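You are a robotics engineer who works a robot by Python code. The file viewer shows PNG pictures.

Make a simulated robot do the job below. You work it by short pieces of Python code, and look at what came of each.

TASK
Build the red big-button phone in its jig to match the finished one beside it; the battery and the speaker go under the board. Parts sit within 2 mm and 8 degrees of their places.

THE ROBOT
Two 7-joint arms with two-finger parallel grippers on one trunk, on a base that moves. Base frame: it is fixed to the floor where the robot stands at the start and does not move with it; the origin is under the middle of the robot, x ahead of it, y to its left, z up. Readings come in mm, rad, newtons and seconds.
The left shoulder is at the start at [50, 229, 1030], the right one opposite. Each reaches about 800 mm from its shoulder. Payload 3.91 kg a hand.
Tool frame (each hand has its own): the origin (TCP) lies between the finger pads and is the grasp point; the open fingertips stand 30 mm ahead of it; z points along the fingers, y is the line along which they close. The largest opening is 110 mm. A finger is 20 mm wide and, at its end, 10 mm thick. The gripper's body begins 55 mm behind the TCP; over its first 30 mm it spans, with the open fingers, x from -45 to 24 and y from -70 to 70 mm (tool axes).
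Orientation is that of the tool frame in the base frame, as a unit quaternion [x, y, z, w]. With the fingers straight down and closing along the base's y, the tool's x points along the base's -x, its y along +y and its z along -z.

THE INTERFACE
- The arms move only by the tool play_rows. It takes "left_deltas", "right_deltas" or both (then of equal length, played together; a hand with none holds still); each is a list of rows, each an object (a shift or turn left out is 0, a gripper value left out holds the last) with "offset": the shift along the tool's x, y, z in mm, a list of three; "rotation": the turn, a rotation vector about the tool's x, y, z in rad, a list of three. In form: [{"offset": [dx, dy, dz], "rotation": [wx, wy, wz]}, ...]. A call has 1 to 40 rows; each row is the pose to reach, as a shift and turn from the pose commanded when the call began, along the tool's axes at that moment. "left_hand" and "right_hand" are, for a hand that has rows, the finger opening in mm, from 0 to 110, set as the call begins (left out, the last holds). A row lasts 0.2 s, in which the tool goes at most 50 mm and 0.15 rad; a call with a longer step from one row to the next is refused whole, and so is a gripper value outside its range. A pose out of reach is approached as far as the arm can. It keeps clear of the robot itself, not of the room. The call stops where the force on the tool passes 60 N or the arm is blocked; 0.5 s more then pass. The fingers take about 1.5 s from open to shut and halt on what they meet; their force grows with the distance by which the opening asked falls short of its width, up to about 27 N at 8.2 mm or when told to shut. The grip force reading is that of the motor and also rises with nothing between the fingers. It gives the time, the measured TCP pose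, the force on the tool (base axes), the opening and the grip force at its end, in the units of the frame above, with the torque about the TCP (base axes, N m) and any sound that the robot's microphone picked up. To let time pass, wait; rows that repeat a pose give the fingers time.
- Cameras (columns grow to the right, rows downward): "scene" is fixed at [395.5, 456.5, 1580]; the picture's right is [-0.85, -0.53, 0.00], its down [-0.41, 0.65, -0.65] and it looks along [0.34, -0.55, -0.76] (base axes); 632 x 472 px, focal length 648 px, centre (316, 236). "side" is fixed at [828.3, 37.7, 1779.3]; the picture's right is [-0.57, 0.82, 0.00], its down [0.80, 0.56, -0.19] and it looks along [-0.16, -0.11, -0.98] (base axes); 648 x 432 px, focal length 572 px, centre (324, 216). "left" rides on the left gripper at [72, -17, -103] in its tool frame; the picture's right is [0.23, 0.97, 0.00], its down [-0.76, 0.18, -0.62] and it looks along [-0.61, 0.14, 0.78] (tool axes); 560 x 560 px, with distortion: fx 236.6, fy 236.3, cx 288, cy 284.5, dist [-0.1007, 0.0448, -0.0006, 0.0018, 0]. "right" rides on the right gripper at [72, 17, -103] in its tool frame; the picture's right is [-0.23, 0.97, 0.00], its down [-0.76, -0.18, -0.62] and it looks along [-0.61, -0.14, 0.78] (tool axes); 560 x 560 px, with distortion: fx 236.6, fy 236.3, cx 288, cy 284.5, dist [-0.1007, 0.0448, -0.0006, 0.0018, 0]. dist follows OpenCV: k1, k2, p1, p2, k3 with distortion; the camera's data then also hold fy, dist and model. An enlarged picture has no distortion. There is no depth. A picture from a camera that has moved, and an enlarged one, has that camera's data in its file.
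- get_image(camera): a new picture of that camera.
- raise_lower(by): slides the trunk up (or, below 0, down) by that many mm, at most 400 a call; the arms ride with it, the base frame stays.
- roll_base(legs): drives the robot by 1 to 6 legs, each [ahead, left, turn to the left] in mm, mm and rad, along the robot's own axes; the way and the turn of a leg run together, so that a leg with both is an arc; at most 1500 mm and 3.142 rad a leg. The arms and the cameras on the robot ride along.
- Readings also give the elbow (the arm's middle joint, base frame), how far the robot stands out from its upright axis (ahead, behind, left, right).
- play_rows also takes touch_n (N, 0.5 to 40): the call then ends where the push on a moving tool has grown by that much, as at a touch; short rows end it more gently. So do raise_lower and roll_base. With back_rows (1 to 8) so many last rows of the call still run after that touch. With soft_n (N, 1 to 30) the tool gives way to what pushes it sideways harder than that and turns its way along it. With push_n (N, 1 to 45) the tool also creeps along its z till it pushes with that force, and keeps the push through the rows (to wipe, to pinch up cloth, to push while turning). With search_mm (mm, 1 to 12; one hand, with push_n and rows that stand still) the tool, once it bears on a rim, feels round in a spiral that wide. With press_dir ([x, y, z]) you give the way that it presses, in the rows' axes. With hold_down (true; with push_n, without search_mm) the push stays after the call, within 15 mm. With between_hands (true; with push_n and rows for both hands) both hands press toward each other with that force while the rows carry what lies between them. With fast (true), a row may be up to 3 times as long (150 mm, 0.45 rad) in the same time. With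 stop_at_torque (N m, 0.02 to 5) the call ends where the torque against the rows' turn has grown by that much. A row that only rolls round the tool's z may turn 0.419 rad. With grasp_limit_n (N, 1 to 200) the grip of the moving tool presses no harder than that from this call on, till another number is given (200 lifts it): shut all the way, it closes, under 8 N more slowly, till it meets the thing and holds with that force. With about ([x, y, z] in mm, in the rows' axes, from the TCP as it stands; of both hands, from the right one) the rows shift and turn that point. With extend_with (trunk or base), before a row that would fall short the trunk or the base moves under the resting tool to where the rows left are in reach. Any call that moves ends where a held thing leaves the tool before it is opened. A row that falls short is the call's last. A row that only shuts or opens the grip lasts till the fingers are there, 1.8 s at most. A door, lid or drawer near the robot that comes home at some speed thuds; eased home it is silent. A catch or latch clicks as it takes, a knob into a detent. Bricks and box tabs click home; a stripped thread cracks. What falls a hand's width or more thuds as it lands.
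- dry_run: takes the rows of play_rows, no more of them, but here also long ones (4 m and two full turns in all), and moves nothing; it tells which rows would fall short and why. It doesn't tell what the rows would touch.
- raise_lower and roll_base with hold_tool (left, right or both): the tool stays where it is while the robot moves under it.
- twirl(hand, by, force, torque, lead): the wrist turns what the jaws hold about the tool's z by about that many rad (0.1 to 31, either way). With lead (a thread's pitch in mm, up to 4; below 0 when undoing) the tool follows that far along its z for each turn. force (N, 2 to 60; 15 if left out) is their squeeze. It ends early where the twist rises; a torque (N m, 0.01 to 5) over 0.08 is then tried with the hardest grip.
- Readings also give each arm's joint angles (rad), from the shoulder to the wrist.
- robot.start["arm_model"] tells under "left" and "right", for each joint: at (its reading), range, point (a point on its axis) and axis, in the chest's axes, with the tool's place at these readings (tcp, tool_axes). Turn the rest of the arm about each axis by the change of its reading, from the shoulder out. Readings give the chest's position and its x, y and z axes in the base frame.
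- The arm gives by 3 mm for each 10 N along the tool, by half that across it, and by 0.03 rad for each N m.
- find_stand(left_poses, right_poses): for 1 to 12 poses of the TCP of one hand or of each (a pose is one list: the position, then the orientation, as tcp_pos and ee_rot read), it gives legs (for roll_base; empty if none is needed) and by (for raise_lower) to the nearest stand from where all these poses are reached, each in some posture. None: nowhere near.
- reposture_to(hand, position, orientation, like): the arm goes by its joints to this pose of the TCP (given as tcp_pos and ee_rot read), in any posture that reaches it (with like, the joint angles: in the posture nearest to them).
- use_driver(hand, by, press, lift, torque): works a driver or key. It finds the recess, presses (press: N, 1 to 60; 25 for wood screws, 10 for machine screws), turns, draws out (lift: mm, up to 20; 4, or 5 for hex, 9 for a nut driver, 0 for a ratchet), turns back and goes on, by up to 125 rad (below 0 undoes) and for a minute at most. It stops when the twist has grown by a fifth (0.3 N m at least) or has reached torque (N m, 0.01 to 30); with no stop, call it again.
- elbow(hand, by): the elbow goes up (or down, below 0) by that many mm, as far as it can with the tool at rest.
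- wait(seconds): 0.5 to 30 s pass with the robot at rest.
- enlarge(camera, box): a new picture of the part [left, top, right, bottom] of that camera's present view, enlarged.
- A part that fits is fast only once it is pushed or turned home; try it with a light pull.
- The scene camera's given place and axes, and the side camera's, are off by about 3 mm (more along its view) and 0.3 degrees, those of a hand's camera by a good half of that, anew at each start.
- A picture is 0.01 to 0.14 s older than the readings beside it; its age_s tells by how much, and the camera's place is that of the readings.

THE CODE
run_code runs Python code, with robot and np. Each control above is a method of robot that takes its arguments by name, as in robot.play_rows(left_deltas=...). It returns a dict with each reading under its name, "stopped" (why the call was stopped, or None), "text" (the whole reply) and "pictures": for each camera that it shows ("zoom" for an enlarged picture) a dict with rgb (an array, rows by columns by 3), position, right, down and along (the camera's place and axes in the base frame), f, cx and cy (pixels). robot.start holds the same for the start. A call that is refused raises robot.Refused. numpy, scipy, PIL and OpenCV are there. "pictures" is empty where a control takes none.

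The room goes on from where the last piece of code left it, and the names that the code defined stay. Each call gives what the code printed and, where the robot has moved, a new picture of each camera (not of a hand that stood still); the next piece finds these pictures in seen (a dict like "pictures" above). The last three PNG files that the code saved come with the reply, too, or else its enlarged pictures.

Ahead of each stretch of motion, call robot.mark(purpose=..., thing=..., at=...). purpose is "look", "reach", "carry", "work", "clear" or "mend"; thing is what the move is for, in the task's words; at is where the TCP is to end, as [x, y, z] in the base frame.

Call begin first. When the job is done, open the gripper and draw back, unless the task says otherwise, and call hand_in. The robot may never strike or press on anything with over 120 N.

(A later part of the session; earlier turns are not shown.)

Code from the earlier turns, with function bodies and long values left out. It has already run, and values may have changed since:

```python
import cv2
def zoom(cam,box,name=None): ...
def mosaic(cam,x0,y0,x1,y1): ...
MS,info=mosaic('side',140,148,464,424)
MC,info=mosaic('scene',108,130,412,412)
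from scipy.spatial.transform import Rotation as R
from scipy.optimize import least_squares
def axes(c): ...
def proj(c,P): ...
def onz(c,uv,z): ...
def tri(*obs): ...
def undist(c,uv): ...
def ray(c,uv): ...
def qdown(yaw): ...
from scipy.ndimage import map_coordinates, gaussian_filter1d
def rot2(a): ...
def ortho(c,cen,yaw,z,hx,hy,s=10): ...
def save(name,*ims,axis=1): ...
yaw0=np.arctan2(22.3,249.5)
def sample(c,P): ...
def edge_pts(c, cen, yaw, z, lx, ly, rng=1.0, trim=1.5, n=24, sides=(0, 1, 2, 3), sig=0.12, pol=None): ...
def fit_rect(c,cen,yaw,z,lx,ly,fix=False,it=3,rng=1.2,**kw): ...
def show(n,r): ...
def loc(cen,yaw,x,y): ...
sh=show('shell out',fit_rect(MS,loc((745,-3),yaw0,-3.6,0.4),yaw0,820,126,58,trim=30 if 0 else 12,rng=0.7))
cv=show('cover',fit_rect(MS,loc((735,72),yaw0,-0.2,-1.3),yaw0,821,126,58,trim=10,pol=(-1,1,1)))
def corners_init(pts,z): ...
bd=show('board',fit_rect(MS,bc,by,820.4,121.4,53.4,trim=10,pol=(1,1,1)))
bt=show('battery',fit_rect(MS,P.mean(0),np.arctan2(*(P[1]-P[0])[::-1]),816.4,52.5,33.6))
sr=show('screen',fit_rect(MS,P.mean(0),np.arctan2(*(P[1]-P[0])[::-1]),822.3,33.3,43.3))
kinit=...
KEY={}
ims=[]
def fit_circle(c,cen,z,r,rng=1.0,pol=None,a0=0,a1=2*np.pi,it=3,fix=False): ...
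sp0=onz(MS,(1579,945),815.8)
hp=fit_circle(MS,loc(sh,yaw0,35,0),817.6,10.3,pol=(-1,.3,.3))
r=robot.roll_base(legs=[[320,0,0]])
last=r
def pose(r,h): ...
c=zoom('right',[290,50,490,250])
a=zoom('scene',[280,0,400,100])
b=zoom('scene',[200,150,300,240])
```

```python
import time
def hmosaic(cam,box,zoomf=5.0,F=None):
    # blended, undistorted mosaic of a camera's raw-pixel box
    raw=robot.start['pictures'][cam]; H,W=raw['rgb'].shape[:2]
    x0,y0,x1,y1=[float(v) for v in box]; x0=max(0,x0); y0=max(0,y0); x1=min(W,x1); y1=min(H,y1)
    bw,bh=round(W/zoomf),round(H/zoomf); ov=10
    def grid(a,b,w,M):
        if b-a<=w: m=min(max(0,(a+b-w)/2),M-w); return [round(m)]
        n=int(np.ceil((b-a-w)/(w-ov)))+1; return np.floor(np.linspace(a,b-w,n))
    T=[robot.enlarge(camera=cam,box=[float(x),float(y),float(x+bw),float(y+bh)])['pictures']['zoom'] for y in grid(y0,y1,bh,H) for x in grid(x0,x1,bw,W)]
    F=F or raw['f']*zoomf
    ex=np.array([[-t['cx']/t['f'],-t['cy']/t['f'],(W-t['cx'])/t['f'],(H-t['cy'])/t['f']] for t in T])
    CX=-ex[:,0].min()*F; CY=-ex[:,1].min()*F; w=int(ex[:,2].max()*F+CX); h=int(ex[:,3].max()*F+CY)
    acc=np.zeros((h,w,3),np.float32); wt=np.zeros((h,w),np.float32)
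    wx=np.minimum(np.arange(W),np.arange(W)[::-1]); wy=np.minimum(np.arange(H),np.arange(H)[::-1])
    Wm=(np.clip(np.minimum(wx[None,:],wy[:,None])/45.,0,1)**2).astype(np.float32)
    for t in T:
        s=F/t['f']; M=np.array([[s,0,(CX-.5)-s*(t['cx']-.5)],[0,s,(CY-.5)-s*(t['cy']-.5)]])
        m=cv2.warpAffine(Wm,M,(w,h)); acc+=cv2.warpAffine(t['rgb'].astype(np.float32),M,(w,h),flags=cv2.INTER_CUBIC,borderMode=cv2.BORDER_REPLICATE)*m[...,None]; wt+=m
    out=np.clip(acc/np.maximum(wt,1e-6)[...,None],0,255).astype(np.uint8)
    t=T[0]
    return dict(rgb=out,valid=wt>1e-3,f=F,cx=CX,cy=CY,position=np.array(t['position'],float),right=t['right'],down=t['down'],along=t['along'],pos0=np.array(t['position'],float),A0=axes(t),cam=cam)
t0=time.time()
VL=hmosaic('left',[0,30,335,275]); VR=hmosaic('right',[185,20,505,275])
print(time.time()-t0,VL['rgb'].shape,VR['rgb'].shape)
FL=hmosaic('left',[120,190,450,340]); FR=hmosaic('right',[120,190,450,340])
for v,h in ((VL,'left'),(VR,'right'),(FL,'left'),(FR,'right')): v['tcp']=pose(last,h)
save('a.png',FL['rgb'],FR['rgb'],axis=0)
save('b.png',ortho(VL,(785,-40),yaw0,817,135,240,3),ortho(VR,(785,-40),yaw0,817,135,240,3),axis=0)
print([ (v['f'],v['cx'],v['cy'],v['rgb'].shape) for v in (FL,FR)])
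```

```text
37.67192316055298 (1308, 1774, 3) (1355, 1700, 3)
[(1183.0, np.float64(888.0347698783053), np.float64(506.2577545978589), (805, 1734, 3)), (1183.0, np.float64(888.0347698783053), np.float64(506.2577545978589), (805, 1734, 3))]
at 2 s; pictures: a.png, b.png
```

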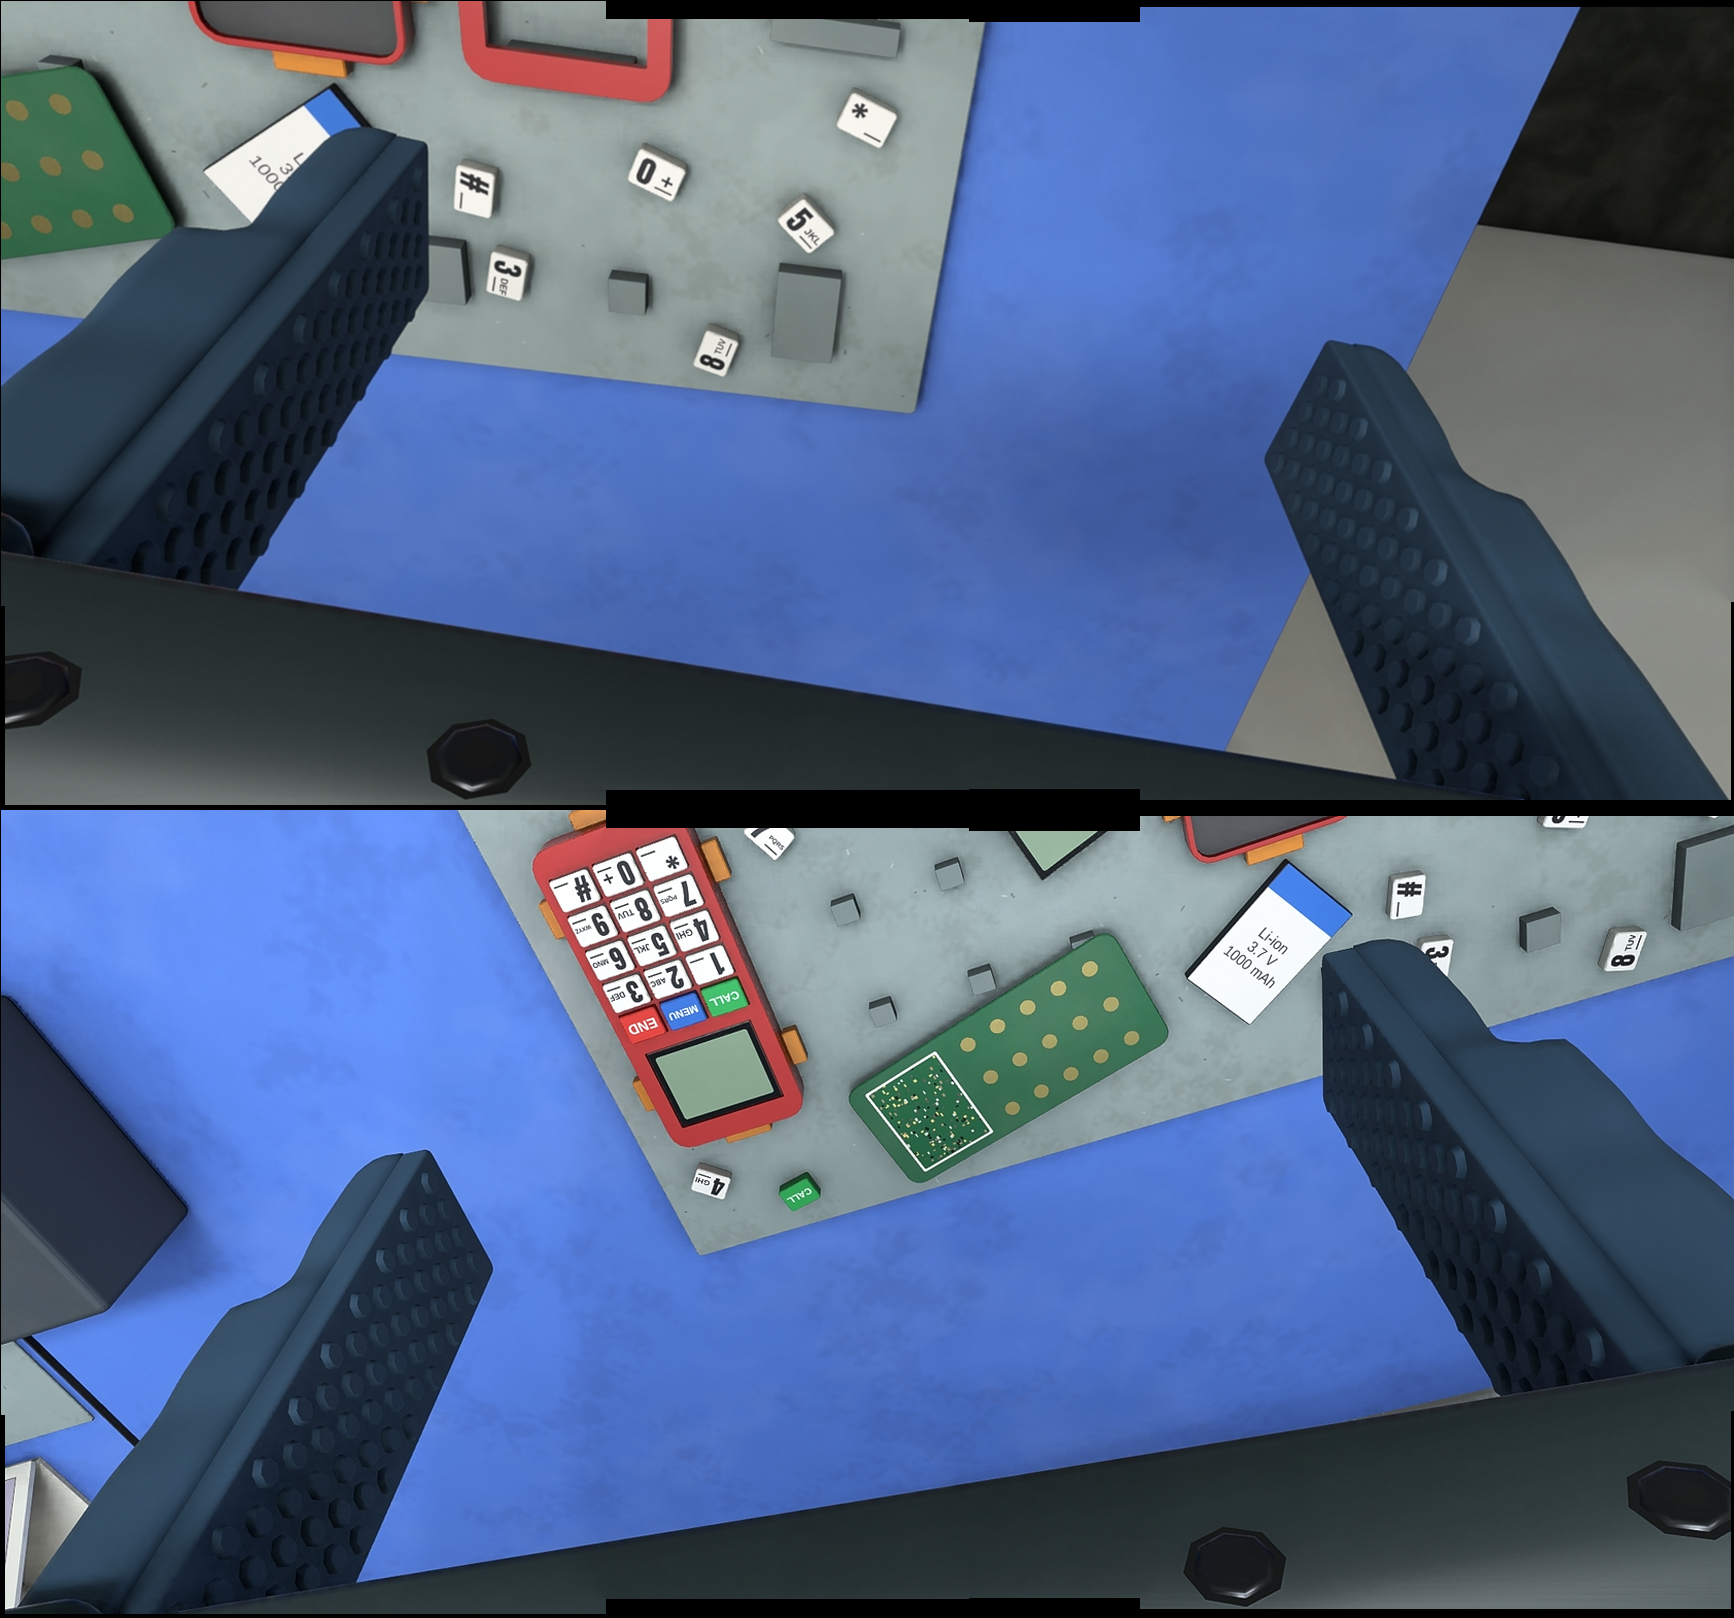

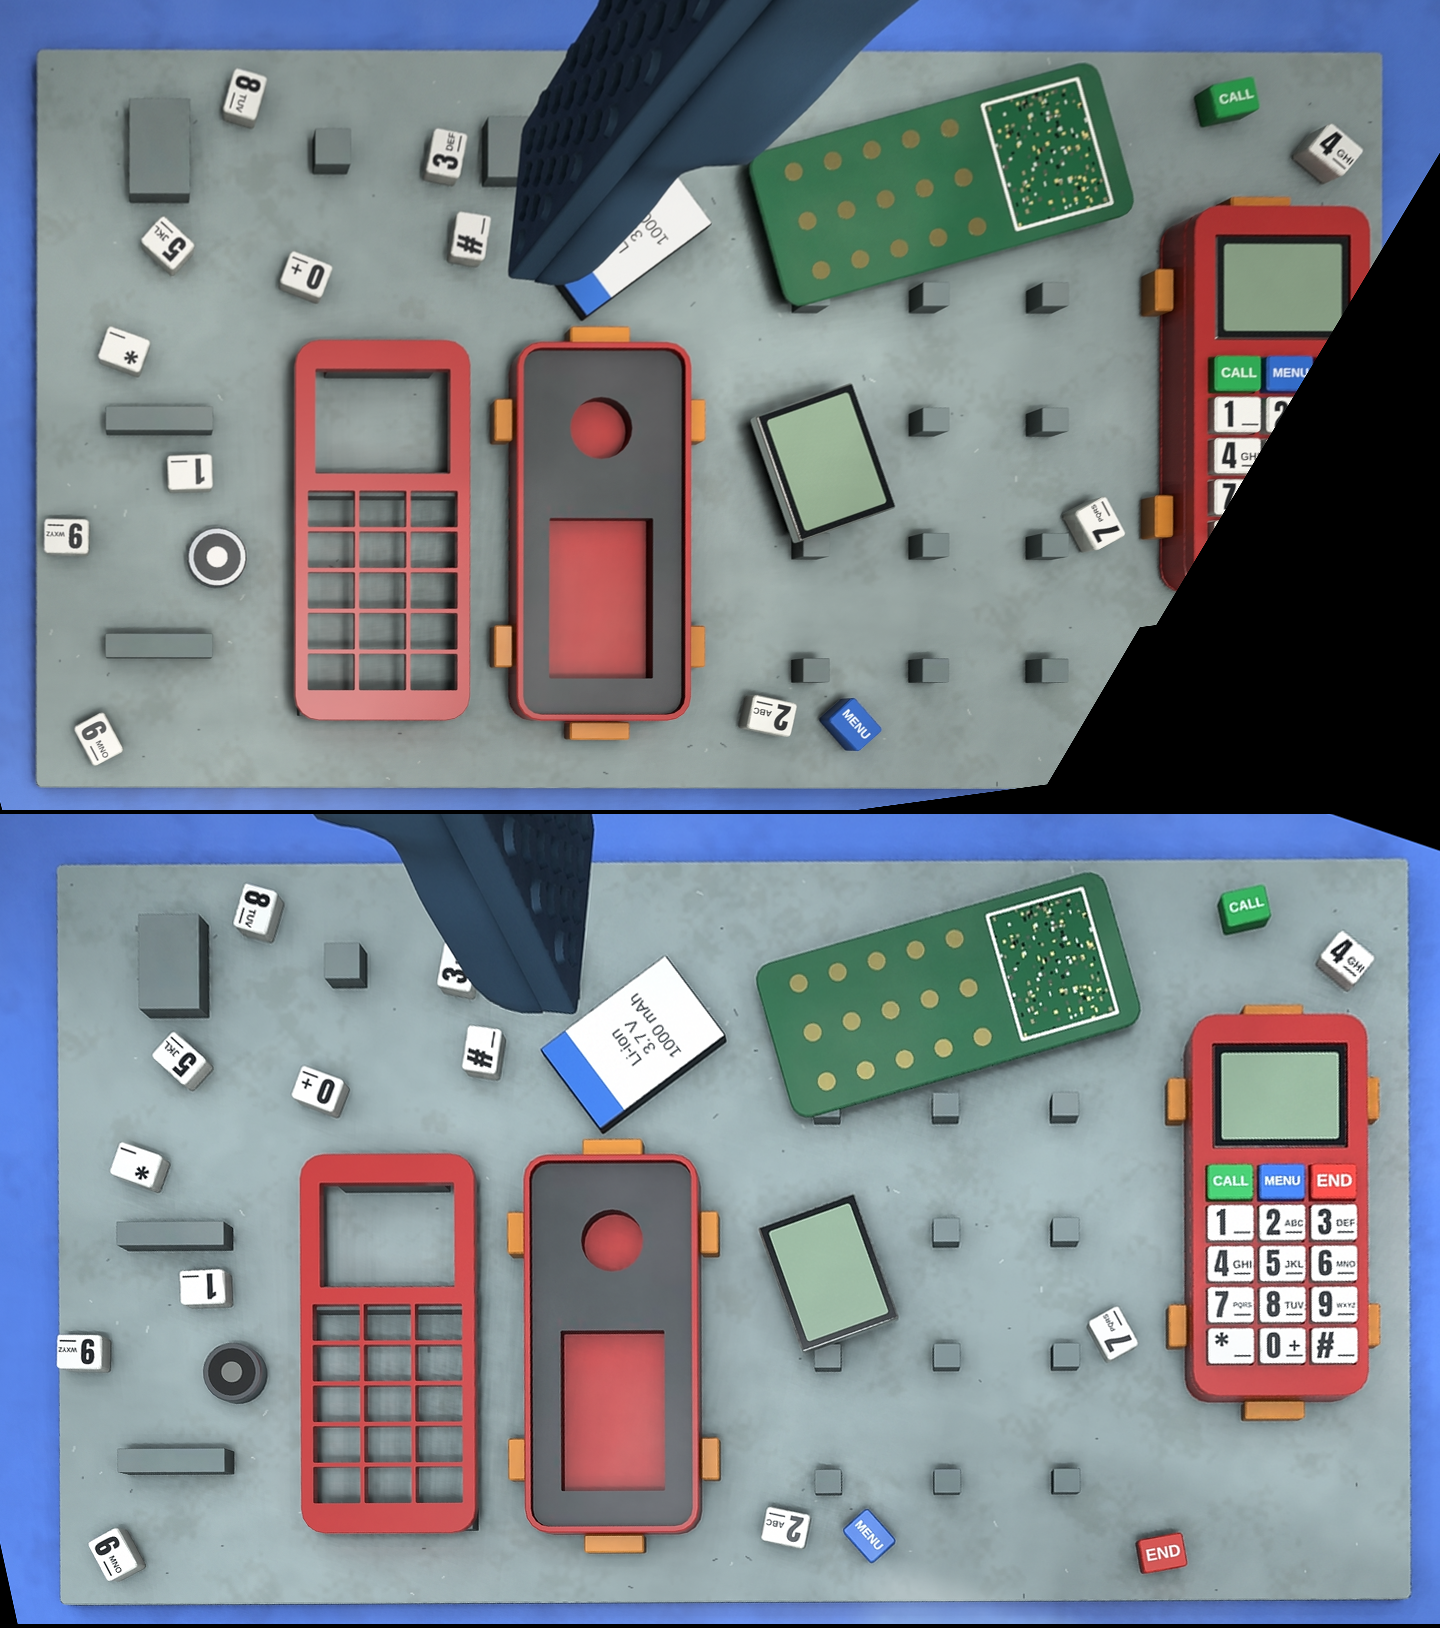

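```python
import copy
def gray(im,ch=None):
    im=im.astype(np.float32)
    return im.mean(2) if ch is None else im@np.array(ch,np.float32)
TS=8
LM={}
def add_lm(name,P,yaw,hx,hy,grp,ch=None,src=None):
    src=src or MS
    LM[name]=dict(P=np.array(P,float),yaw=yaw,hx=hx,hy=hy,grp=grp,ch=ch,T=gray(ortho(src,P,yaw,P[2],hx,hy,TS),ch),uv0=proj(src,P)[0],on=True)
for k,p in KEY.items():
    add_lm('k'+k,[p[0],p[1],816.7],p[2],4.75 if len(k)==1 else 4,6.5 if len(k)==1 else 6.25,'key',ch=None if len(k)==1 else ((0,1,0) if k=='END' else (1,0,0)))
LAY=[['CALL','MENU','END'],['1','2','3'],['4','5','6'],['7','8','9'],['*','0','#']]
SLOT={k:(7-13.5*i,17-17*j) for i,row in enumerate(LAY) for j,k in enumerate(row)}
fc=onz(MS,(440,419),825.6)  # key 5 of the finished phone
fc=fit_rect(MS,fc,yaw0,825.6,11.4,14.9,rng=1.5,trim=2,n=12,pol=(0,-1,-1))[0]; fin=loc(fc,yaw0,20,0); print(fc,fin)
for k,(x,y) in SLOT.items():
    add_lm('f'+k,[*loc(fin,yaw0,x,y),825.6],yaw0,4.75 if len(k)==1 else 4,6.5 if len(k)==1 else 6.25,'fkey',ch=None if len(k)==1 else ((0,1,0) if k=='END' else (1,0,0)))
bdc=loc(onz(MS,(671,918),820.4),bd[2],20,0)
for k,(x,y) in SLOT.items():
    add_lm('b'+k,[*loc(bdc,bd[2],x,y),820.4],bd[2],4.5,4.5,'board',ch=(1,0,0))
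for i,(x,y) in enumerate([(46,14),(46,-14),(26,14),(26,-14)]): add_lm(f'bc{i}',[*loc(bdc,bd[2],x,y),820.4],bd[2],9,9,'board',ch=(1,0,0))
add_lm('bat0',[*loc(bt,bt[2],0,0),816.4],bt[2],6,9,'bat'); add_lm('bat1',[*loc(bt,bt[2],-9,0),816.4],bt[2],4,14,'bat')
add_lm('spk',[721.95,124.36,815.8],0,5,5,'spk')
def match(c,L,rng,P=None,yaw=None):
    P=L['P'] if P is None else P; yaw=L['yaw'] if yaw is None else yaw
    uv=proj(c,P)[0]; H,W=c['rgb'].shape[:2]
    if not(5<uv[0]<W-5 and 5<uv[1]<H-5) or (P-c['position'])@axes(c)[2]<20: return None
    I=gray(ortho(c,P,yaw,P[2],L['hx']+rng,L['hy']+rng,TS),L['ch'])
    m=cv2.matchTemplate(cv2.GaussianBlur(I,(0,0),1),cv2.GaussianBlur(L['T'],(0,0),1),cv2.TM_CCOEFF_NORMED)
    i,j=np.unravel_index(m.argmax(),m.shape)
    if i in(0,m.shape[0]-1) or j in(0,m.shape[1]-1): return None
    w=m[i-1:i+2,j-1:j+2].astype(float)
    g=np.array([w[2,1]-w[0,1],w[1,2]-w[1,0]])/2; xy=(w[2,2]+w[0,0]-w[0,2]-w[2,0])/4
    Hh=np.array([[w[2,1]+w[0,1]-2*w[1,1],xy],[xy,w[1,2]+w[1,0]-2*w[1,1]]])
    try: d=np.clip(-np.linalg.solve(Hh,g),-1,1)
    except Exception: return None
    dx=rng-(i+d[0])/TS; dy=rng-(j+d[1])/TS
    Q=np.array([*loc(P,yaw,dx,dy),P[2]])
    return proj(c,Q)[0],float(m[i,j]),Q
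def setcam(c,pos,A):
    c['position']=np.array(pos,float); c['right'],c['down'],c['along']=A
def fproj(c,pos,A,P):
    q=(P-pos)@A.T; return np.stack([q[:,0]/q[:,2]*c['f']+c['cx']-.5,q[:,1]/q[:,2]*c['f']+c['cy']-.5],1),q[:,2]
def pnp(c,obs,sp=3,sr=0.006,sig=0.08):
    p0=c['position'].copy(); A0=axes(c); P=np.array([LM[k]['P'] for k in obs]); U=np.array([obs[k] for k in obs])
    def res(x):
        uv,d=fproj(c,p0+x[:3],A0@R.from_rotvec(x[3:]).as_matrix().T,P)
        return np.r_[((uv-U)*d[:,None]/c['f']).ravel()/sig,x[:3]/sp,x[3:]/sr]
    s=least_squares(res,np.zeros(6),loss='soft_l1',x_scale=[1,1,1,.003,.003,.003])
    setcam(c,p0+s.x[:3],A0@R.from_rotvec(s.x[3:]).as_matrix().T); return s
def find(c,rng,thr=0.8,grps=None):
    o={}
    for k,L in LM.items():
        if not L['on'] or (grps and L['grp'] not in grps): continue
        m=match(c,L,rng)
        if m and m[1]>thr: o[k]=m[0]
    return o
for c in (MS,MC): c['pos0']=np.array(c['position'],float); c['A0']=axes(c); c['cam']='fixed'
MS['obs']={k:L['uv0'] for k,L in LM.items()}
for c in (MC,VL,VR):
    o=find(c,7,0.8,('key','bat','spk')); s=pnp(c,o); n1=len(o)
    o=find(c,1.5); s=pnp(c,o); c['obs']=o
    print(n1,len(o),c['position']-c['pos0'],np.median(np.abs(s.fun[:-6]))*.08)
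```

```text
[ 785.14 -221.83    0.09   11.58   15.08] [ 805.06 -220.05]
18 52 [-1.83  0.36 -2.87] 0.05916022346254018
15 38 [-1.04  1.55  1.77] 0.07053124751621376
17 51 [-2.03  5.52  1.95] 0.06609066425377762
at 2 s; pictures: none, as the robot has not moved
```

```python
VIEWS=[MS,MC,VL,VR]
from scipy.sparse import lil_matrix
def BA(views,verbose=True):
    names=[k for k in LM if sum(k in v['obs'] for v in views)>=1]
    grps=sorted({LM[k]['grp'] for k in names}); ni={k:i for i,k in enumerate(names)}; gi=np.array([grps.index(LM[k]['grp']) for k in names])
    nv=len(views); x0=[]
    for v in views: x0+=list(v['position']-v['pos0'])+list(R.from_matrix((v['A0'].T@axes(v)).T).as_rotvec()*300)
    x0+=[t for k in names for t in LM[k]['P'][:2]]+[np.mean([LM[k]['P'][2] for k in names if LM[k]['grp']==g]) for g in grps]
    D=[(np.array([ni[k] for k in v['obs']]),np.array(list(v['obs'].values()))) for v in views]
    def unpack(x):
        P=np.c_[x[6*nv:6*nv+2*len(names)].reshape(-1,2),x[6*nv+2*len(names):][gi]]
        return P,[(v['pos0']+x[6*i:6*i+3],v['A0']@R.from_rotvec(x[6*i+3:6*i+6]/300).as_matrix().T) for i,v in enumerate(views)]
    def res(x):
        P,C=unpack(x); r=[]
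        for v,(idx,U),(p,A) in zip(views,D,C):
            uv,d=fproj(v,p,A,P[idx]); r.append(((uv-U)*d[:,None]/v['f']).ravel()/0.05)
        for i,v in enumerate(views):
            f=v['cam']=='fixed'; r.append(x[6*i:6*i+3]/(3 if f else 1.8)/3); r.append(x[6*i+3:6*i+6]/300/(.005 if f else .0035)/3)
        return np.concatenate(r)
    s=least_squares(res,np.array(x0),loss='soft_l1',max_nfev=60)
    P,C=unpack(s.x)
    for k in names: LM[k]['P']=P[ni[k]]
    for v,(p,A) in zip(views,C): setcam(v,p,A)
    if verbose:
        print(dict(zip(grps,np.round(s.x[-len(grps):],2)))); j=0
        for i,(v,(idx,U)) in enumerate(zip(views,D)):
            e=s.fun[j:j+U.size]*.05; j+=U.size
            print(v['cam'],len(idx),'rms',round(float(np.sqrt((e**2).mean())),3),'max',round(float(abs(e).max()),2),s.x[6*i:6*i+3],np.degrees(s.x[6*i+3:6*i+6]/300))
BA(VIEWS)
for c in (MC,VL,VR): c['obs']=find(c,1.0)
BA(VIEWS)
print(LM['spk']['P'],LM['k8']['P'],LM['k4']['P'],LM['k6']['P'])
a=LM['fCALL']['P']-LM['f*']['P']; b=LM['f3']['P']-LM['f1']['P']; print(np.linalg.norm(a),np.degrees(np.arctan2(a[1],a[0])),np.linalg.norm(b))
a=LM['bCALL']['P']-LM['b*']['P']; b=LM['b3']['P']-LM['b1']['P']; print(np.linalg.norm(a),np.degrees(np.arctan2(a[1],a[0])),np.linalg.norm(b))
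```

```text
{'bat': np.float64(811.82), 'board': np.float64(815.44), 'fkey': np.float64(821.65), 'key': np.float64(813.22), 'spk': np.float64(811.73)}
fixed 52 rms 0.008 max 0.03 [-1.81 -2.32  0.82] [-0.02 -0.09  0.1 ]
fixed 52 rms 0.009 max 0.02 [ 0.97 -0.45 -1.19] [-0.06  0.19  0.03]
left 38 rms 0.011 max 0.03 [ 0.53  0.04 -0.54] [-0.09  0.    0.16]
right 51 rms 0.008 max 0.03 [-0.24  0.94  0.68] [ 0.05  0.02 -0.15]
{'bat': np.float64(811.94), 'board': np.float64(815.56), 'fkey': np.float64(821.77), 'key': np.float64(813.34), 'spk': np.float64(811.85)}
fixed 52 rms 0.011 max 0.04 [-1.89 -2.31  0.7 ] [-0.02 -0.09  0.1 ]
fixed 52 rms 0.009 max 0.03 [ 1.03 -0.53 -1.26] [-0.06  0.19  0.03]
left 38 rms 0.011 max 0.03 [ 0.52  0.03 -0.51] [-0.09  0.    0.16]
right 51 rms 0.008 max 0.03 [-0.22  0.99  0.71] [ 0.05  0.02 -0.15]
[721.   121.88 811.85] [876.89 126.84 813.34] [ 892.31 -241.16  813.34] [656.12 155.92 813.34]
54.24860589154436 5.155956603210705 34.16273921994127
54.31442968187382 -69.11639776926583 34.18462322200796
at 2 s; pictures: none, as the robot has not moved
```

```python
def rescale(s,about):
    for L in LM.values(): L['P']=about+(L['P']-about)*s
    for v in VIEWS: v['position']=about+(v['position']-about)*s
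a=LM['fCALL']['P']-LM['f*']['P']; a2=LM['bCALL']['P']-LM['b*']['P']
sc_=108/(np.linalg.norm(a)+np.linalg.norm(a2)); rescale(sc_,(VL['position']+VR['position'])/2)
print(sc_,{g:[round(L['P'][2],2) for L in LM.values() if L['grp']==g][0] for g in('key','bat','spk','board','fkey')})
for v in VIEWS: print(v['position']-v['pos0'])
MS0=dict(MS); setcam(MS0,MS['pos0'],MS['A0'])
def old2new(p,zold,znew): return onz(MS,proj(MS0,[p[0],p[1],zold])[0],znew)
ZK=LM['k8']['P'][2]
def height_ncc(cen,yaw,hx,hy,z0,views,ch=None,rng=2.0):
    zs=np.arange(z0-rng,z0+rng,0.05); out=[]
    def hp(c,z):
        g=gray(ortho(c,cen,yaw,z,hx,hy,5),ch); g=cv2.GaussianBlur(g,(0,0),1)-cv2.GaussianBlur(g,(0,0),6); return (g-g.mean())/g.std()
    for c in views[1:]:
        s=[(hp(views[0],z)*hp(c,z)).mean() for z in zs]; out.append((round(zs[np.argmax(s)],2),round(float(max(s)),2)))
    return out
for cen in [(690,-240),(668,-20),(690,-40),(795,130),(800,-110),(860,-215),(668,100),(850,85)]:
    print('mat',cen,height_ncc(cen,yaw0,8,8,ZK-6.5,[MS,MC,VL,VR]))
SH=old2new((741.49,-2.91),820,ZK+3.5)
save('a.png',*[ortho(c,SH,yaw0,ZK+1,70,37,6) for c in (MS,MC,VL,VR)])
```

```text
0.9948137451164267 {'key': np.float64(815.36), 'bat': np.float64(813.96), 'spk': np.float64(813.87), 'board': np.float64(817.56), 'fkey': np.float64(823.74)}
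[-2.78 -2.4  -2.3 ]
[ 2.36 -2.81 -3.22]
[ 0.48 -0.6  -0.27]
[-0.18  1.62  0.48]
code16:15: RuntimeWarning: invalid value encountered in divide
  g=gray(ortho(c,cen,yaw,z,hx,hy,5),ch); g=cv2.GaussianBlur(g,(0,0),1)-cv2.GaussianBlur(g,(0,0),6); return (g-g.mean())/g.std()
mat (690, -240) [(np.float64(808.96), 0.96), (np.float64(806.86), nan), (np.float64(808.91), 0.94)]
mat (668, -20) [(np.float64(806.86), -0.09), (np.float64(810.81), 0.27), (np.float64(810.81), 0.08)]
mat (690, -40) [(np.float64(810.81), 0.04), (np.float64(810.81), 0.24), (np.float64(806.86), 0.02)]
mat (795, 130) [(np.float64(809.01), 0.46), (np.float64(808.46), 0.51), (np.float64(809.11), 0.54)]
mat (800, -110) [(np.float64(806.86), 0.35), (np.float64(809.81), 0.42), (np.float64(810.66), 0.19)]
mat (860, -215) [(np.float64(810.81), 0.07), (np.float64(810.81), 0.09), (np.float64(810.81), 0.11)]
mat (668, 100) [(np.float64(808.96), 0.88), (np.float64(809.21), 0.87), (np.float64(810.81), 0.47)]
mat (850, 85) [(np.float64(809.86), 0.48), (np.float64(810.11), 0.55), (np.float64(810.11), 0.6)]
at 2 s; pictures: a.png
```

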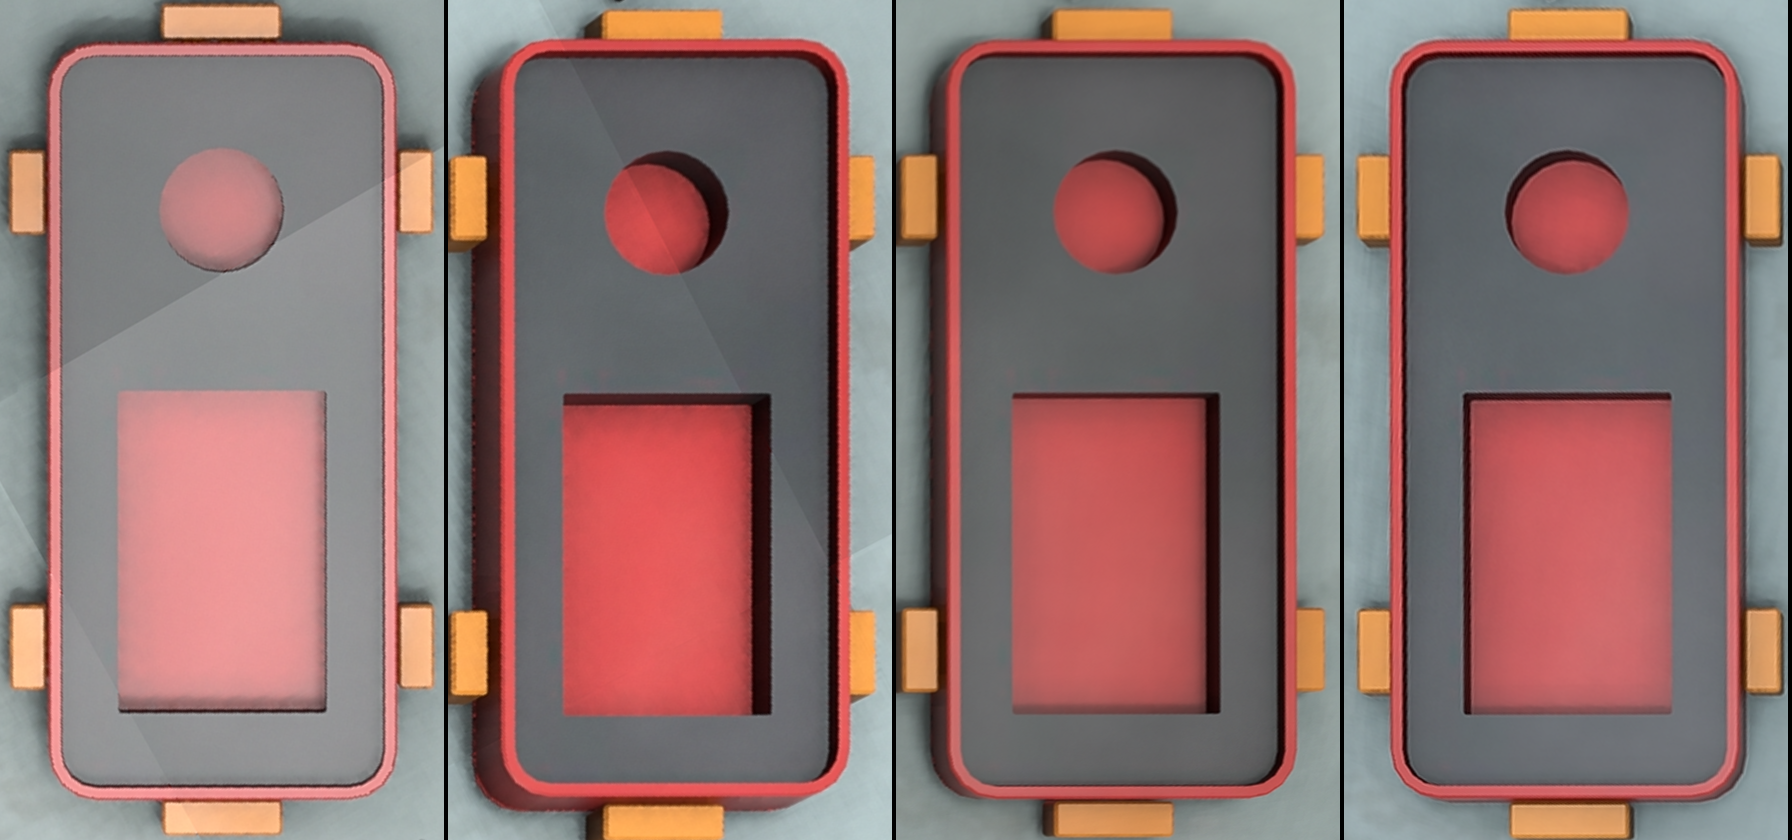

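```python
from scipy.signal import find_peaks
YAW=np.radians(5.14)
def profile(c,cen,yaw,z,axis,t0,t1,a0,a1,thr=3):
    ds=np.arange(a0,a1,0.02); ts=np.linspace(t0,t1,30)
    T,Dd=np.meshgrid(ts,ds,indexing='ij')
    Pl=np.stack([T,Dd] if axis==1 else [Dd,T],-1).reshape(-1,2)
    P=Pl@rot2(yaw).T+np.array(cen[:2])
    v=sample(c,np.c_[P,np.full(len(P),z)]).reshape(len(ts),len(ds),3).mean(0)
    g=np.linalg.norm(gaussian_filter1d(v,3,axis=0,order=1),axis=1)*5
    pk,_=find_peaks(g,height=thr,prominence=thr/2)
    cl=(c['position'][:2]-np.array(cen[:2]))@rot2(yaw)
    slope=(cl[axis]-(a0+a1)/2)/(c['position'][2]-z)
    return round(float(slope),3),[(round(float(ds[i]),2),int(g[i])) for i in pk]
NV=dict(MS=MS,MC=MC,VL=VL,VR=VR)
for nm,args in {'pocket+y':(SH,YAW,816,1,-40,-5,13,21),'pocket-y':(SH,YAW,816,1,-40,-5,-23,-14),'rim+y':(SH,YAW,818.5,1,-20,20,23,37),'rim-y':(SH,YAW,818.5,1,-20,20,-36,-23),
   'rim+x':(SH,YAW,818.5,0,12,19,58,66),'rim-x':(SH,YAW,818.5,0,12,19,-68,-58),'pk+x':(SH,YAW,816,0,-10,10,0,9),'pk-x':(SH,YAW,816,0,-10,10,-52,-44)}.items():
    print(nm)
    for n,c in NV.items(): print('  ',n,*profile(c,*args))
CV=old2new(cv,821,818.5); FN=(LM['f5']['P'][:2]+rot2(YAW)@[20,0])
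for nm,args in {'cov win+y':(CV,YAW,818.5,1,25,45,19,34),'cov win-y':(CV,YAW,818.5,1,25,45,-33,-19),'fin+y':(FN,YAW,821.3,1,22,30,17,42),'fin-y':(FN,YAW,821.3,1,22,30,-32,-17)}.items():
    print(nm)
    for n,c in NV.items(): print('  ',n,*profile(c,*args))
```

```text
pocket+y
   MS 0.017 [(17.36, 8)]
   MC 0.62 [(17.68, 13)]
   VL 0.389 [(17.54, 10)]
   VR -0.245 [(15.44, 4), (15.98, 33), (17.18, 30), (17.74, 5)]
pocket-y
   MS 0.054 [(-17.48, 27), (-17.08, 18), (-16.2, 4)]
   MC 0.666 [(-17.1, 31), (-14.1, 10)]
   VL 0.493 [(-17.16, 26), (-14.82, 23)]
   VR -0.163 [(-17.56, 8)]
rim+y
   MS 0.003 [(26.6, 13), (26.98, 33), (28.6, 32), (30.7, 5)]
   MC 0.604 [(27.2, 20), (28.88, 11), (29.5, 21), (34.34, 16), (35.7, 7)]
   VL 0.353 [(27.08, 16), (28.8, 16), (32.1, 11), (33.18, 6)]
   VR -0.277 [(25.38, 3), (26.0, 26), (26.76, 43), (27.34, 7), (28.3, 13), (28.76, 21)]
rim-y
   MS 0.066 [(-29.04, 14), (-28.62, 29), (-27.0, 46), (-26.56, 26)]
   MC 0.683 [(-28.5, 20), (-26.56, 34), (-24.94, 22)]
   VL 0.529 [(-28.58, 18), (-26.66, 35), (-25.36, 22)]
   VR -0.138 [(-31.34, 3), (-30.3, 22), (-28.76, 16), (-27.1, 17)]
rim+x
   MS 0.028 [(60.54, 9), (60.92, 28), (62.54, 33), (64.64, 3)]
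   MC -0.477 [(59.26, 14), (60.54, 29), (62.4, 13), (64.66, 4)]
   VL -0.379 [(59.62, 13), (60.58, 24), (62.36, 11)]
   VR -0.386 [(59.54, 18), (60.6, 32), (61.22, 5), (62.6, 17)]
rim-x
   MS 0.158 [(-63.06, 13), (-62.64, 24), (-60.98, 55), (-60.46, 36)]
   MC -0.313 [(-65.88, 9), (-63.44, 20), (-61.24, 21)]
   VL -0.01 [(-63.22, 16), (-62.74, 17), (-61.16, 43), (-60.8, 15), (-60.18, 3)]
   VR -0.093 [(-63.98, 18), (-63.54, 14), (-63.2, 11), (-62.78, 18), (-61.18, 28)]
pk+x
   MS 0.087 [(4.84, 10)]
   MC -0.4 [(2.6, 26), (4.56, 23)]
   VL -0.207 [(3.64, 22), (4.6, 20)]
   VR -0.25 [(2.86, 4), (3.4, 29), (4.64, 26), (5.18, 4)]
pk-x
   MS 0.142 [(-48.86, 43), (-48.28, 34), (-46.26, 5)]
   MC -0.331 [(-49.22, 11)]
   VL -0.054 [(-49.04, 12), (-47.34, 5)]
   VR -0.128 [(-49.06, 12), (-47.66, 5)]
cov win+y
   MS -0.07 [(22.14, 15), (22.48, 20), (28.78, 27), (30.86, 5)]
   MC 0.511 [(22.04, 22), (28.4, 17), (30.18, 17), (32.32, 5)]
   VL 0.145 [(22.28, 11), (28.64, 15), (29.28, 12), (31.68, 5)]
   VR -0.442 [(20.06, 14), (21.26, 7), (22.74, 19), (29.22, 27)]
cov win-y
   MS -0.015 [(-29.12, 10), (-28.74, 23), (-22.36, 30), (-20.52, 4)]
   MC 0.581 [(-32.16, 7), (-29.28, 20), (-22.8, 29), (-20.92, 15)]
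   VL 0.3 [(-29.2, 14), (-22.56, 20), (-21.64, 11), (-19.18, 4)]
   VR -0.319 [(-30.98, 9), (-28.62, 15), (-22.18, 19)]
fin+y
   MS 0.236 [(19.24, 44), (21.34, 6), (22.24, 35), (28.66, 20), (29.94, 4), (31.58, 17)]
   MC 0.901 [(19.28, 39), (21.34, 19), (29.06, 16), (31.52, 6), (32.2, 6), (35.36, 8), (38.48, 5), (39.34, 8), (41.34, 7)]
   VL 1.018 [(19.28, 29), (21.34, 17), (22.14, 9), (29.08, 13), (31.84, 3), (32.58, 3), (36.06, 5), (39.56, 4), (40.56, 7), (41.88, 3)]
   VR 0.244 [(18.54, 8), (19.2, 47), (19.96, 4), (21.28, 15), (22.3, 20), (28.74, 14), (30.08, 5), (31.62, 14), (32.3, 3), (36.96, 4), (37.9, 13)]
fin-y
   MS 0.293 [(-29.1, 15), (-22.46, 42), (-21.92, 8), (-19.6, 49)]
   MC 0.972 [(-28.86, 19), (-22.48, 27), (-21.7, 8), (-19.58, 39)]
   VL 1.178 [(-19.44, 15)]
   VR 0.371 [(-31.5, 3), (-29.14, 7), (-22.54, 33), (-21.96, 11), (-21.5, 8), (-20.28, 6), (-19.56, 48), (-18.78, 7)]
at 2 s; pictures: none, as the robot has not moved
```

```python
HE={}
for h,pp in (('left',[(74.4,-17.5,-102.2),(73.9,-16.44,-102.3)]),('right',[(72.53,16.56,-102.87),(72.12,15.33,-103.61)])):
    As=[axes(p[h])@pose(rr,h)[1] for rr,p in ((robot.start,robot.start['pictures']),(last,seen))]
    U,_,Vt=np.linalg.svd(sum(As)); HE[h]=dict(t=np.mean(pp,0),A=U@Vt)
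def toolcam(v,h):
    c={k:v[k] for k in('rgb','f','cx','cy')}; setcam(c,HE[h]['t'],HE[h]['A']); return c
def planeview(c,org,ex,ey,hx,hy,s=20):
    X,Y=np.meshgrid((np.arange(int(2*hx*s))+.5)/s-hx,(np.arange(int(2*hy*s))+.5)/s-hy)
    P=np.array(org)+X.reshape(-1,1)*np.array(ex)+Y.reshape(-1,1)*np.array(ey)
    uv=proj(c,P).astype(np.float32)
    return cv2.remap(c['rgb'],uv[:,0].reshape(X.shape),uv[:,1].reshape(X.shape),cv2.INTER_CUBIC)
ims=[]
for v,h in ((FL,'left'),(FR,'right')):
    c=toolcam(v,h)
    for sy in (-55,55):
        im=planeview(c,(0,sy,10),(1,0,0),(0,0,1),15,25,15); im=(255*(im/255.)**0.5).astype(np.uint8).copy()
        cv2.rectangle(im,(75,-5),(375,675),(255,0,0),1); ims.append(im)
save('a.png',*ims)
```

```text
at 2 s; pictures: a.png
```

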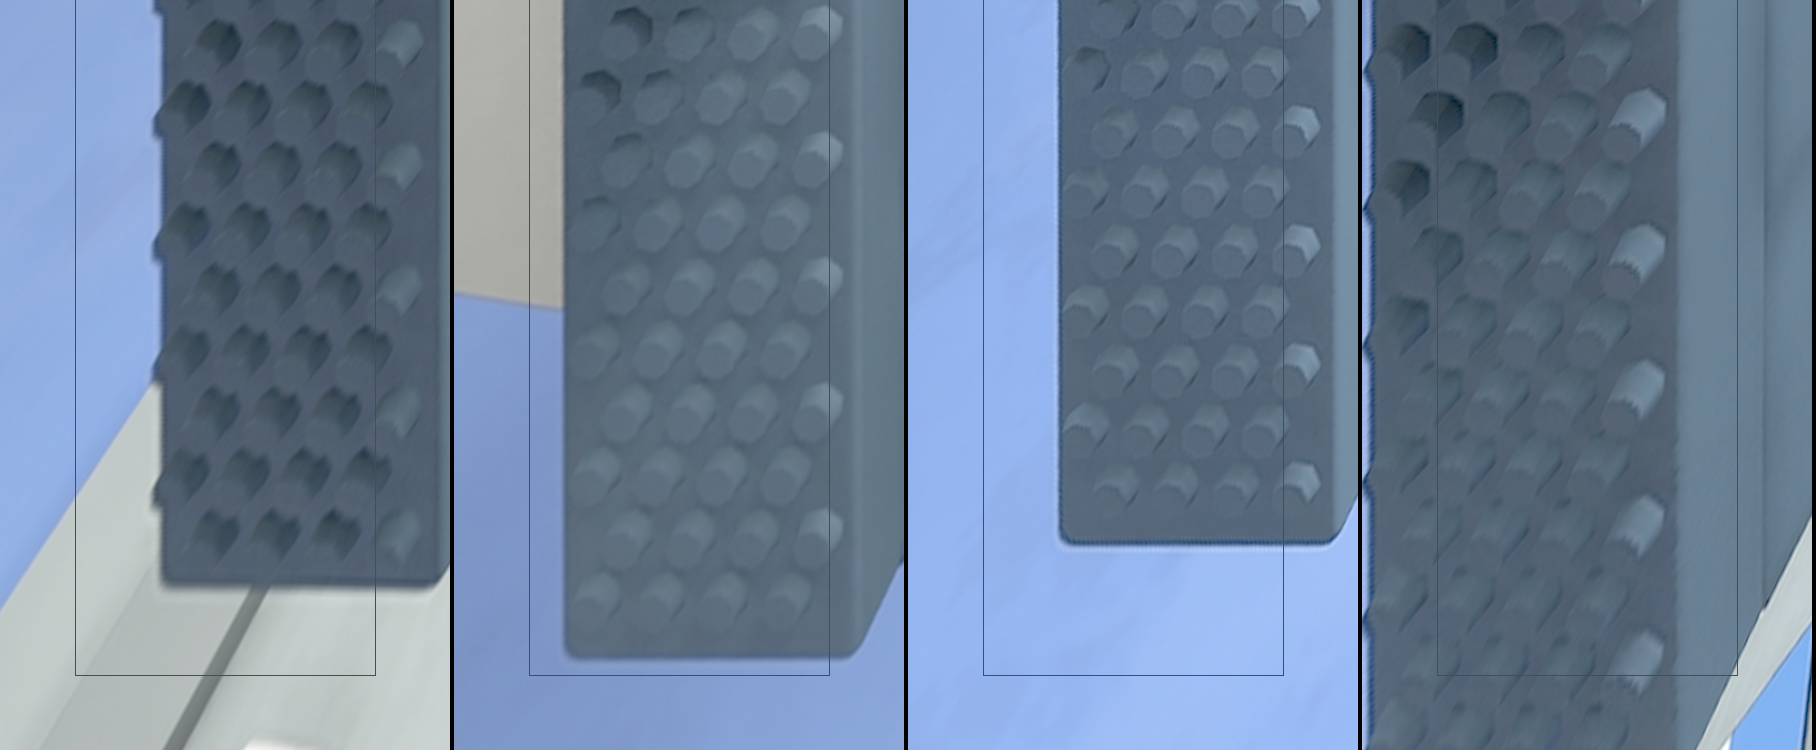

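```python
def line_edge(c,P0,P1,N,rng,n=20,sign=None,ch=(0.3,0.4,0.3)):
    # search along 3D direction N for the strongest step near segment P0-P1; returns pixels
    ds=np.arange(-rng,rng,0.05); ts=np.linspace(0,1,n*3)
    P=np.array(P0,float)+ts[:,None,None]*(np.array(P1,float)-P0)+ds[None,:,None]*np.array(N,float)
    v=(sample(c,P.reshape(-1,3))@np.array(ch)).reshape(n,3,len(ds)).mean(1)
    g=gaussian_filter1d(v,4,axis=1,order=1,mode='nearest'); g=np.abs(g) if sign is None else g*sign
    k=g.argmax(1); Pm=P.reshape(n,3,len(ds),3).mean(1)[np.arange(n),k]
    return proj(c,Pm),g.max(1)*20
FOBS={'left':[],'right':[]}
def add_finger_obs(v,h,gap,rng=8,sides=(-1,1),far=True):
    c=toolcam(v,h); g=gap/2+HE[h].get('dg',0.6)
    for s in sides:
        xs=(-2,6) if rng>3 else (-7,7)
        uv,st=line_edge(c,(xs[0],s*g,30),(xs[1],s*g,30),(0,0,1),rng,sign=1)
        FOBS[h].append(('tip',s,gap,(uv+.5-[c['cx'],c['cy']])/c['f']))
        if far:
            uv,st=line_edge(c,(-10,s*g,0),(-10,s*g,20),(1,0,0),rng,sign=-1)
            FOBS[h].append(('far',s,gap,(uv+.5-[c['cx'],c['cy']])/c['f']))
HE0=copy.deepcopy(HE)
def fit_he(h,verbose=True):
    def res(x):
        t=x[:3]; A=HE0[h]['A']@R.from_rotvec(x[3:6]/100).as_matrix().T; r=[]
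        for kind,s,gap,n in FOBS[h]:
            d=np.c_[n,np.ones(len(n))]@A; y=s*(gap/2+x[6])
            a=2 if kind=='tip' else 0; val=30 if kind=='tip' else -10
            # distance of the edge line from the ray, in the plane across the edge
            e=((val-t[a])*d[:,1]-(y-t[1])*d[:,a])/np.hypot(d[:,1],d[:,a]); r.append(e/(0.1 if kind=='tip' else 0.2))
        r+=[(t-HE0[h]['t'])/2,x[3:6]/100/.003,[(x[6]-.6)/.3]]
        return np.concatenate(r)
    s=least_squares(res,np.r_[HE0[h]['t'],0,0,0,.6],loss='soft_l1')
    HE[h]=dict(t=s.x[:3],A=HE0[h]['A']@R.from_rotvec(s.x[3:6]/100).as_matrix().T,dg=s.x[6])
    if verbose: print(h,s.x,'med',np.median(np.abs(s.fun))*.1)
for v,h in ((FL,'left'),(FR,'right')):
    add_finger_obs(v,h,110); fit_he(h); FOBS[h]=[]; add_finger_obs(v,h,110,rng=2); fit_he(h)
ims=[]
for v,h in ((FL,'left'),(FR,'right')):
    c=toolcam(v,h)
    for sy in (-1,1):
        im=planeview(c,(0,sy*(55+HE[h]['dg']),10),(1,0,0),(0,0,1),15,25,15); im=(255*(im/255.)**0.5).astype(np.uint8).copy()
        cv2.rectangle(im,(75,-5),(375,675),(255,0,0),1); ims.append(im)
save('a.png',*ims)
def tcp_from_cam(c,h):
    Rm=axes(c).T@HE[h]['A']; return c['position']-Rm@HE[h]['t'],Rm
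for v,h in ((VL,'left'),(VR,'right')):
    p,Rm=tcp_from_cam(v,h); print(h,p,v['tcp'][0],R.from_matrix(Rm@v['tcp'][1].T).as_rotvec()*1000)
# obstacle map
ZM=808.95; ZIN=815.45; ZRIM=817.95
def msp(uv,z): return onz(MS,uv,z)[:2]
def rectp(c,yaw,lx,ly): return np.array([loc(c,yaw,sx*lx/2,sy*ly/2) for sx,sy in((1,1),(-1,1),(-1,-1),(1,-1))])
OB={}
p00=msp((781,337),816); ex=(msp((551,717),816)-p00)/3; ey=(msp((1023,474),816)-p00)/2
for i in range(5):
    for j in range(3): OB[f'post{i}{j}']=(rectp(p00+i*ex+j*ey,YAW,8.5,8.5),815.95)
for n,pts in {'barA':[(1641,843),(1756,908),(1744,932),(1628,867)],'barB':[(1511,1084),(1626,1150),(1614,1174),(1498,1108)],'blkA':[(988,1138),(1068,1186),(1031,1252),(950,1205)],
   'blkB':[(1201,1286),(1245,1311),(1230,1347),(1186,1323)],'blkC':[(1397,1356),(1463,1394),(1408,1501),(1341,1460)]}.items(): OB[n]=(np.array([msp(p,816) for p in pts]),815.95)
OB['shell']=(rectp(SH,YAW,126,58),ZRIM); OB['fin']=(rectp(FN,YAW,126,58),823.8)
for nm,c in (('j',SH),('fj',FN)):
    for i,(x,y,lx,ly) in enumerate([(66.3,0,6,20),(-66.3,0,6,20),(38,32.4,14,6),(38,-32.4,14,6),(-38,32.4,14,6),(-38,-32.4,14,6)]): OB[f'{nm}{i}']=(rectp(loc(c,YAW,x,y),YAW,lx,ly),815)
OB['cover']=(rectp(CV,YAW,126,58),819.2)
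dyaw=YAW-np.radians(5.10)
PART={}
for k,p in KEY.items(): PART[k]=dict(c=LM['k'+k]['P'][:2].copy(),yaw=p[2]+dyaw,lx=11.5,ly=15,top=ZK if 0 else 815.36)
PART['battery']=dict(c=old2new(bt,816.4,813.96)[:2],yaw=bt[2]+dyaw,lx=52.7,ly=33.8,top=813.96)
PART['speaker']=dict(c=LM['spk']['P'][:2].copy(),yaw=0,lx=20,ly=20,top=813.9)
PART['screen']=dict(c=old2new(sr,822.3,820)[:2],yaw=sr[2]+dyaw,lx=33.3,ly=43.3,top=820)
a2=LM['bCALL']['P']-LM['b*']['P']; byaw=np.arctan2(a2[1],a2[0])
PART['board']=dict(c=loc(LM['b5']['P'],byaw,20,0),yaw=byaw,lx=121,ly=53,top=817.55)
for k,p in PART.items(): OB[k]=(rectp(p['c'],p['yaw'],p['lx'],p['ly']) if k!='speaker' else p['c']+10*np.array([[np.cos(a),np.sin(a)] for a in np.linspace(0,6.28,12)]),p['top'])
def pdist(A,B):
    def f(A,B):
        Bc=B.astype(np.float32).reshape(-1,1,2); pts=[A[i]+(A[(i+1)%len(A)]-A[i])*t for i in range(len(A)) for t in np.linspace(0,1,12)]
        return min(-cv2.pointPolygonTest(Bc,(float(p[0]),float(p[1])),True) for p in pts)
    return min(f(A,B),f(B,A))
def clearance(c,psi,gap,skip=()):
    F=[rectp(loc(c,psi,0,s*(gap/2+5)),psi,20,10) for s in(1,-1)]
    return min((round(pdist(f,P),1),n) for n,(P,z) in OB.items() if n not in skip and np.linalg.norm(P.mean(0)-c[:2])<130 for f in F)
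for d in range(0,180,15): print('spk',d,clearance(PART['speaker']['c'],np.radians(d),26,('speaker',)))
for k,p in PART.items():
    if k=='speaker': continue
    print(k,p['c'],round(np.degrees(p['yaw']),1),'across ly',clearance(p['c'],p['yaw'],p['ly']+6,(k,)),'across lx',clearance(p['c'],p['yaw']+np.pi/2,p['lx']+6,(k,)))
```

```text
left [  71.44  -16.34 -101.01    0.07   -0.01   -0.27    0.57] med 0.014390527892338696
left [  71.69  -16.13 -101.3     0.17   -0.03   -0.15    0.69] med 0.007177549278959851
right [ 72.07  17.41 -98.12   0.93  -0.1   -2.25   0.5 ] med 0.03496356092813765
right [ 72.23  17.86 -98.29   1.01  -0.19  -1.94   0.58] med 0.04455692802628805
left [ 732.67  153.05 1056.05] [ 734.5  154.  1055.4] [-0.6   0.94  0.13]
right [ 717.27 -121.8  1147.46] [ 718.2 -120.5 1142.2] [ 11.67   4.46 -21.17]
spk 0 (1.6, 'cover')
spk 15 (1.1, 'cover')
spk 30 (0.4, 'cover')
spk 45 (1.4, 'cover')
spk 60 (1.0, 'barA')
spk 75 (-0.8, '1')
spk 90 (-1.2, '1')
spk 105 (-0.2, '1')
spk 120 (-1.6, '1')
spk 135 (-1.4, '1')
spk 150 (0.9, '1')
spk 165 (0.4, 'cover')
END [ 686.91 -195.79] 15.7 across ly (15.5, 'post00') across lx (15.4, 'post00')
MENU [684.24 -97.01] -43.5 across ly (-3.6, 'post02') across lx (1.4, '2')
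2 [684.59 -68.79] 173.4 across ly (-1.9, 'MENU') across lx (-3.6, 'post02')
7 [ 758.94 -172.6 ] 124.1 across ly (4.2, 'fj4') across lx (-5.0, 'post10')
4 [ 891.08 -239.82] -34.4 across ly (4.2, 'fin') across lx (1.1, 'fin')
CALL [ 905.1  -203.96] 17.3 across ly (9.5, '4') across lx (11.3, '4')
# [835.38  46.52] 87.2 across ly (-1.9, '3') across lx (0.2, 'battery')
3 [862.29  57.05] 84.6 across ly (-2.1, '#') across lx (-6.3, 'blkA')
0 [817.54 100.27] 165.4 across ly (7.1, 'cover') across lx (2.4, 'cover')
8 [875.73 126.27] 259.6 across ly (3.2, 'blkC') across lx (-2.3, 'blkC')
5 [823.78 147.43] 143.1 across ly (-4.3, 'blkC') across lx (-2.9, 'blkC')
* [786.9  158.71] 166.0 across ly (3.2, 'barB') across lx (-1.5, 'barB')
1 [748.01 132.94] 187.7 across ly (4.5, 'barB') across lx (-4.6, 'barB')
9 [722.82 172.22] 184.3 across ly (14.7, '1') across lx (14.0, 'barA')
6 [656.1 155.2] -56.7 across ly (6.0, 'barA') across lx (10.3, 'barA')
battery [842.74  -3.47] 131.7 across ly (-4.1, 'blkA') across lx (4.8, 'board')
screen [769.48 -76.07] 114.7 across ly (-3.9, 'post12') across lx (6.9, 'post21')
board [ 866.18 -107.6 ] -69.1 across ly (-3.8, 'post31') across lx (1.5, 'battery')
at 2 s; pictures: a.png
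```

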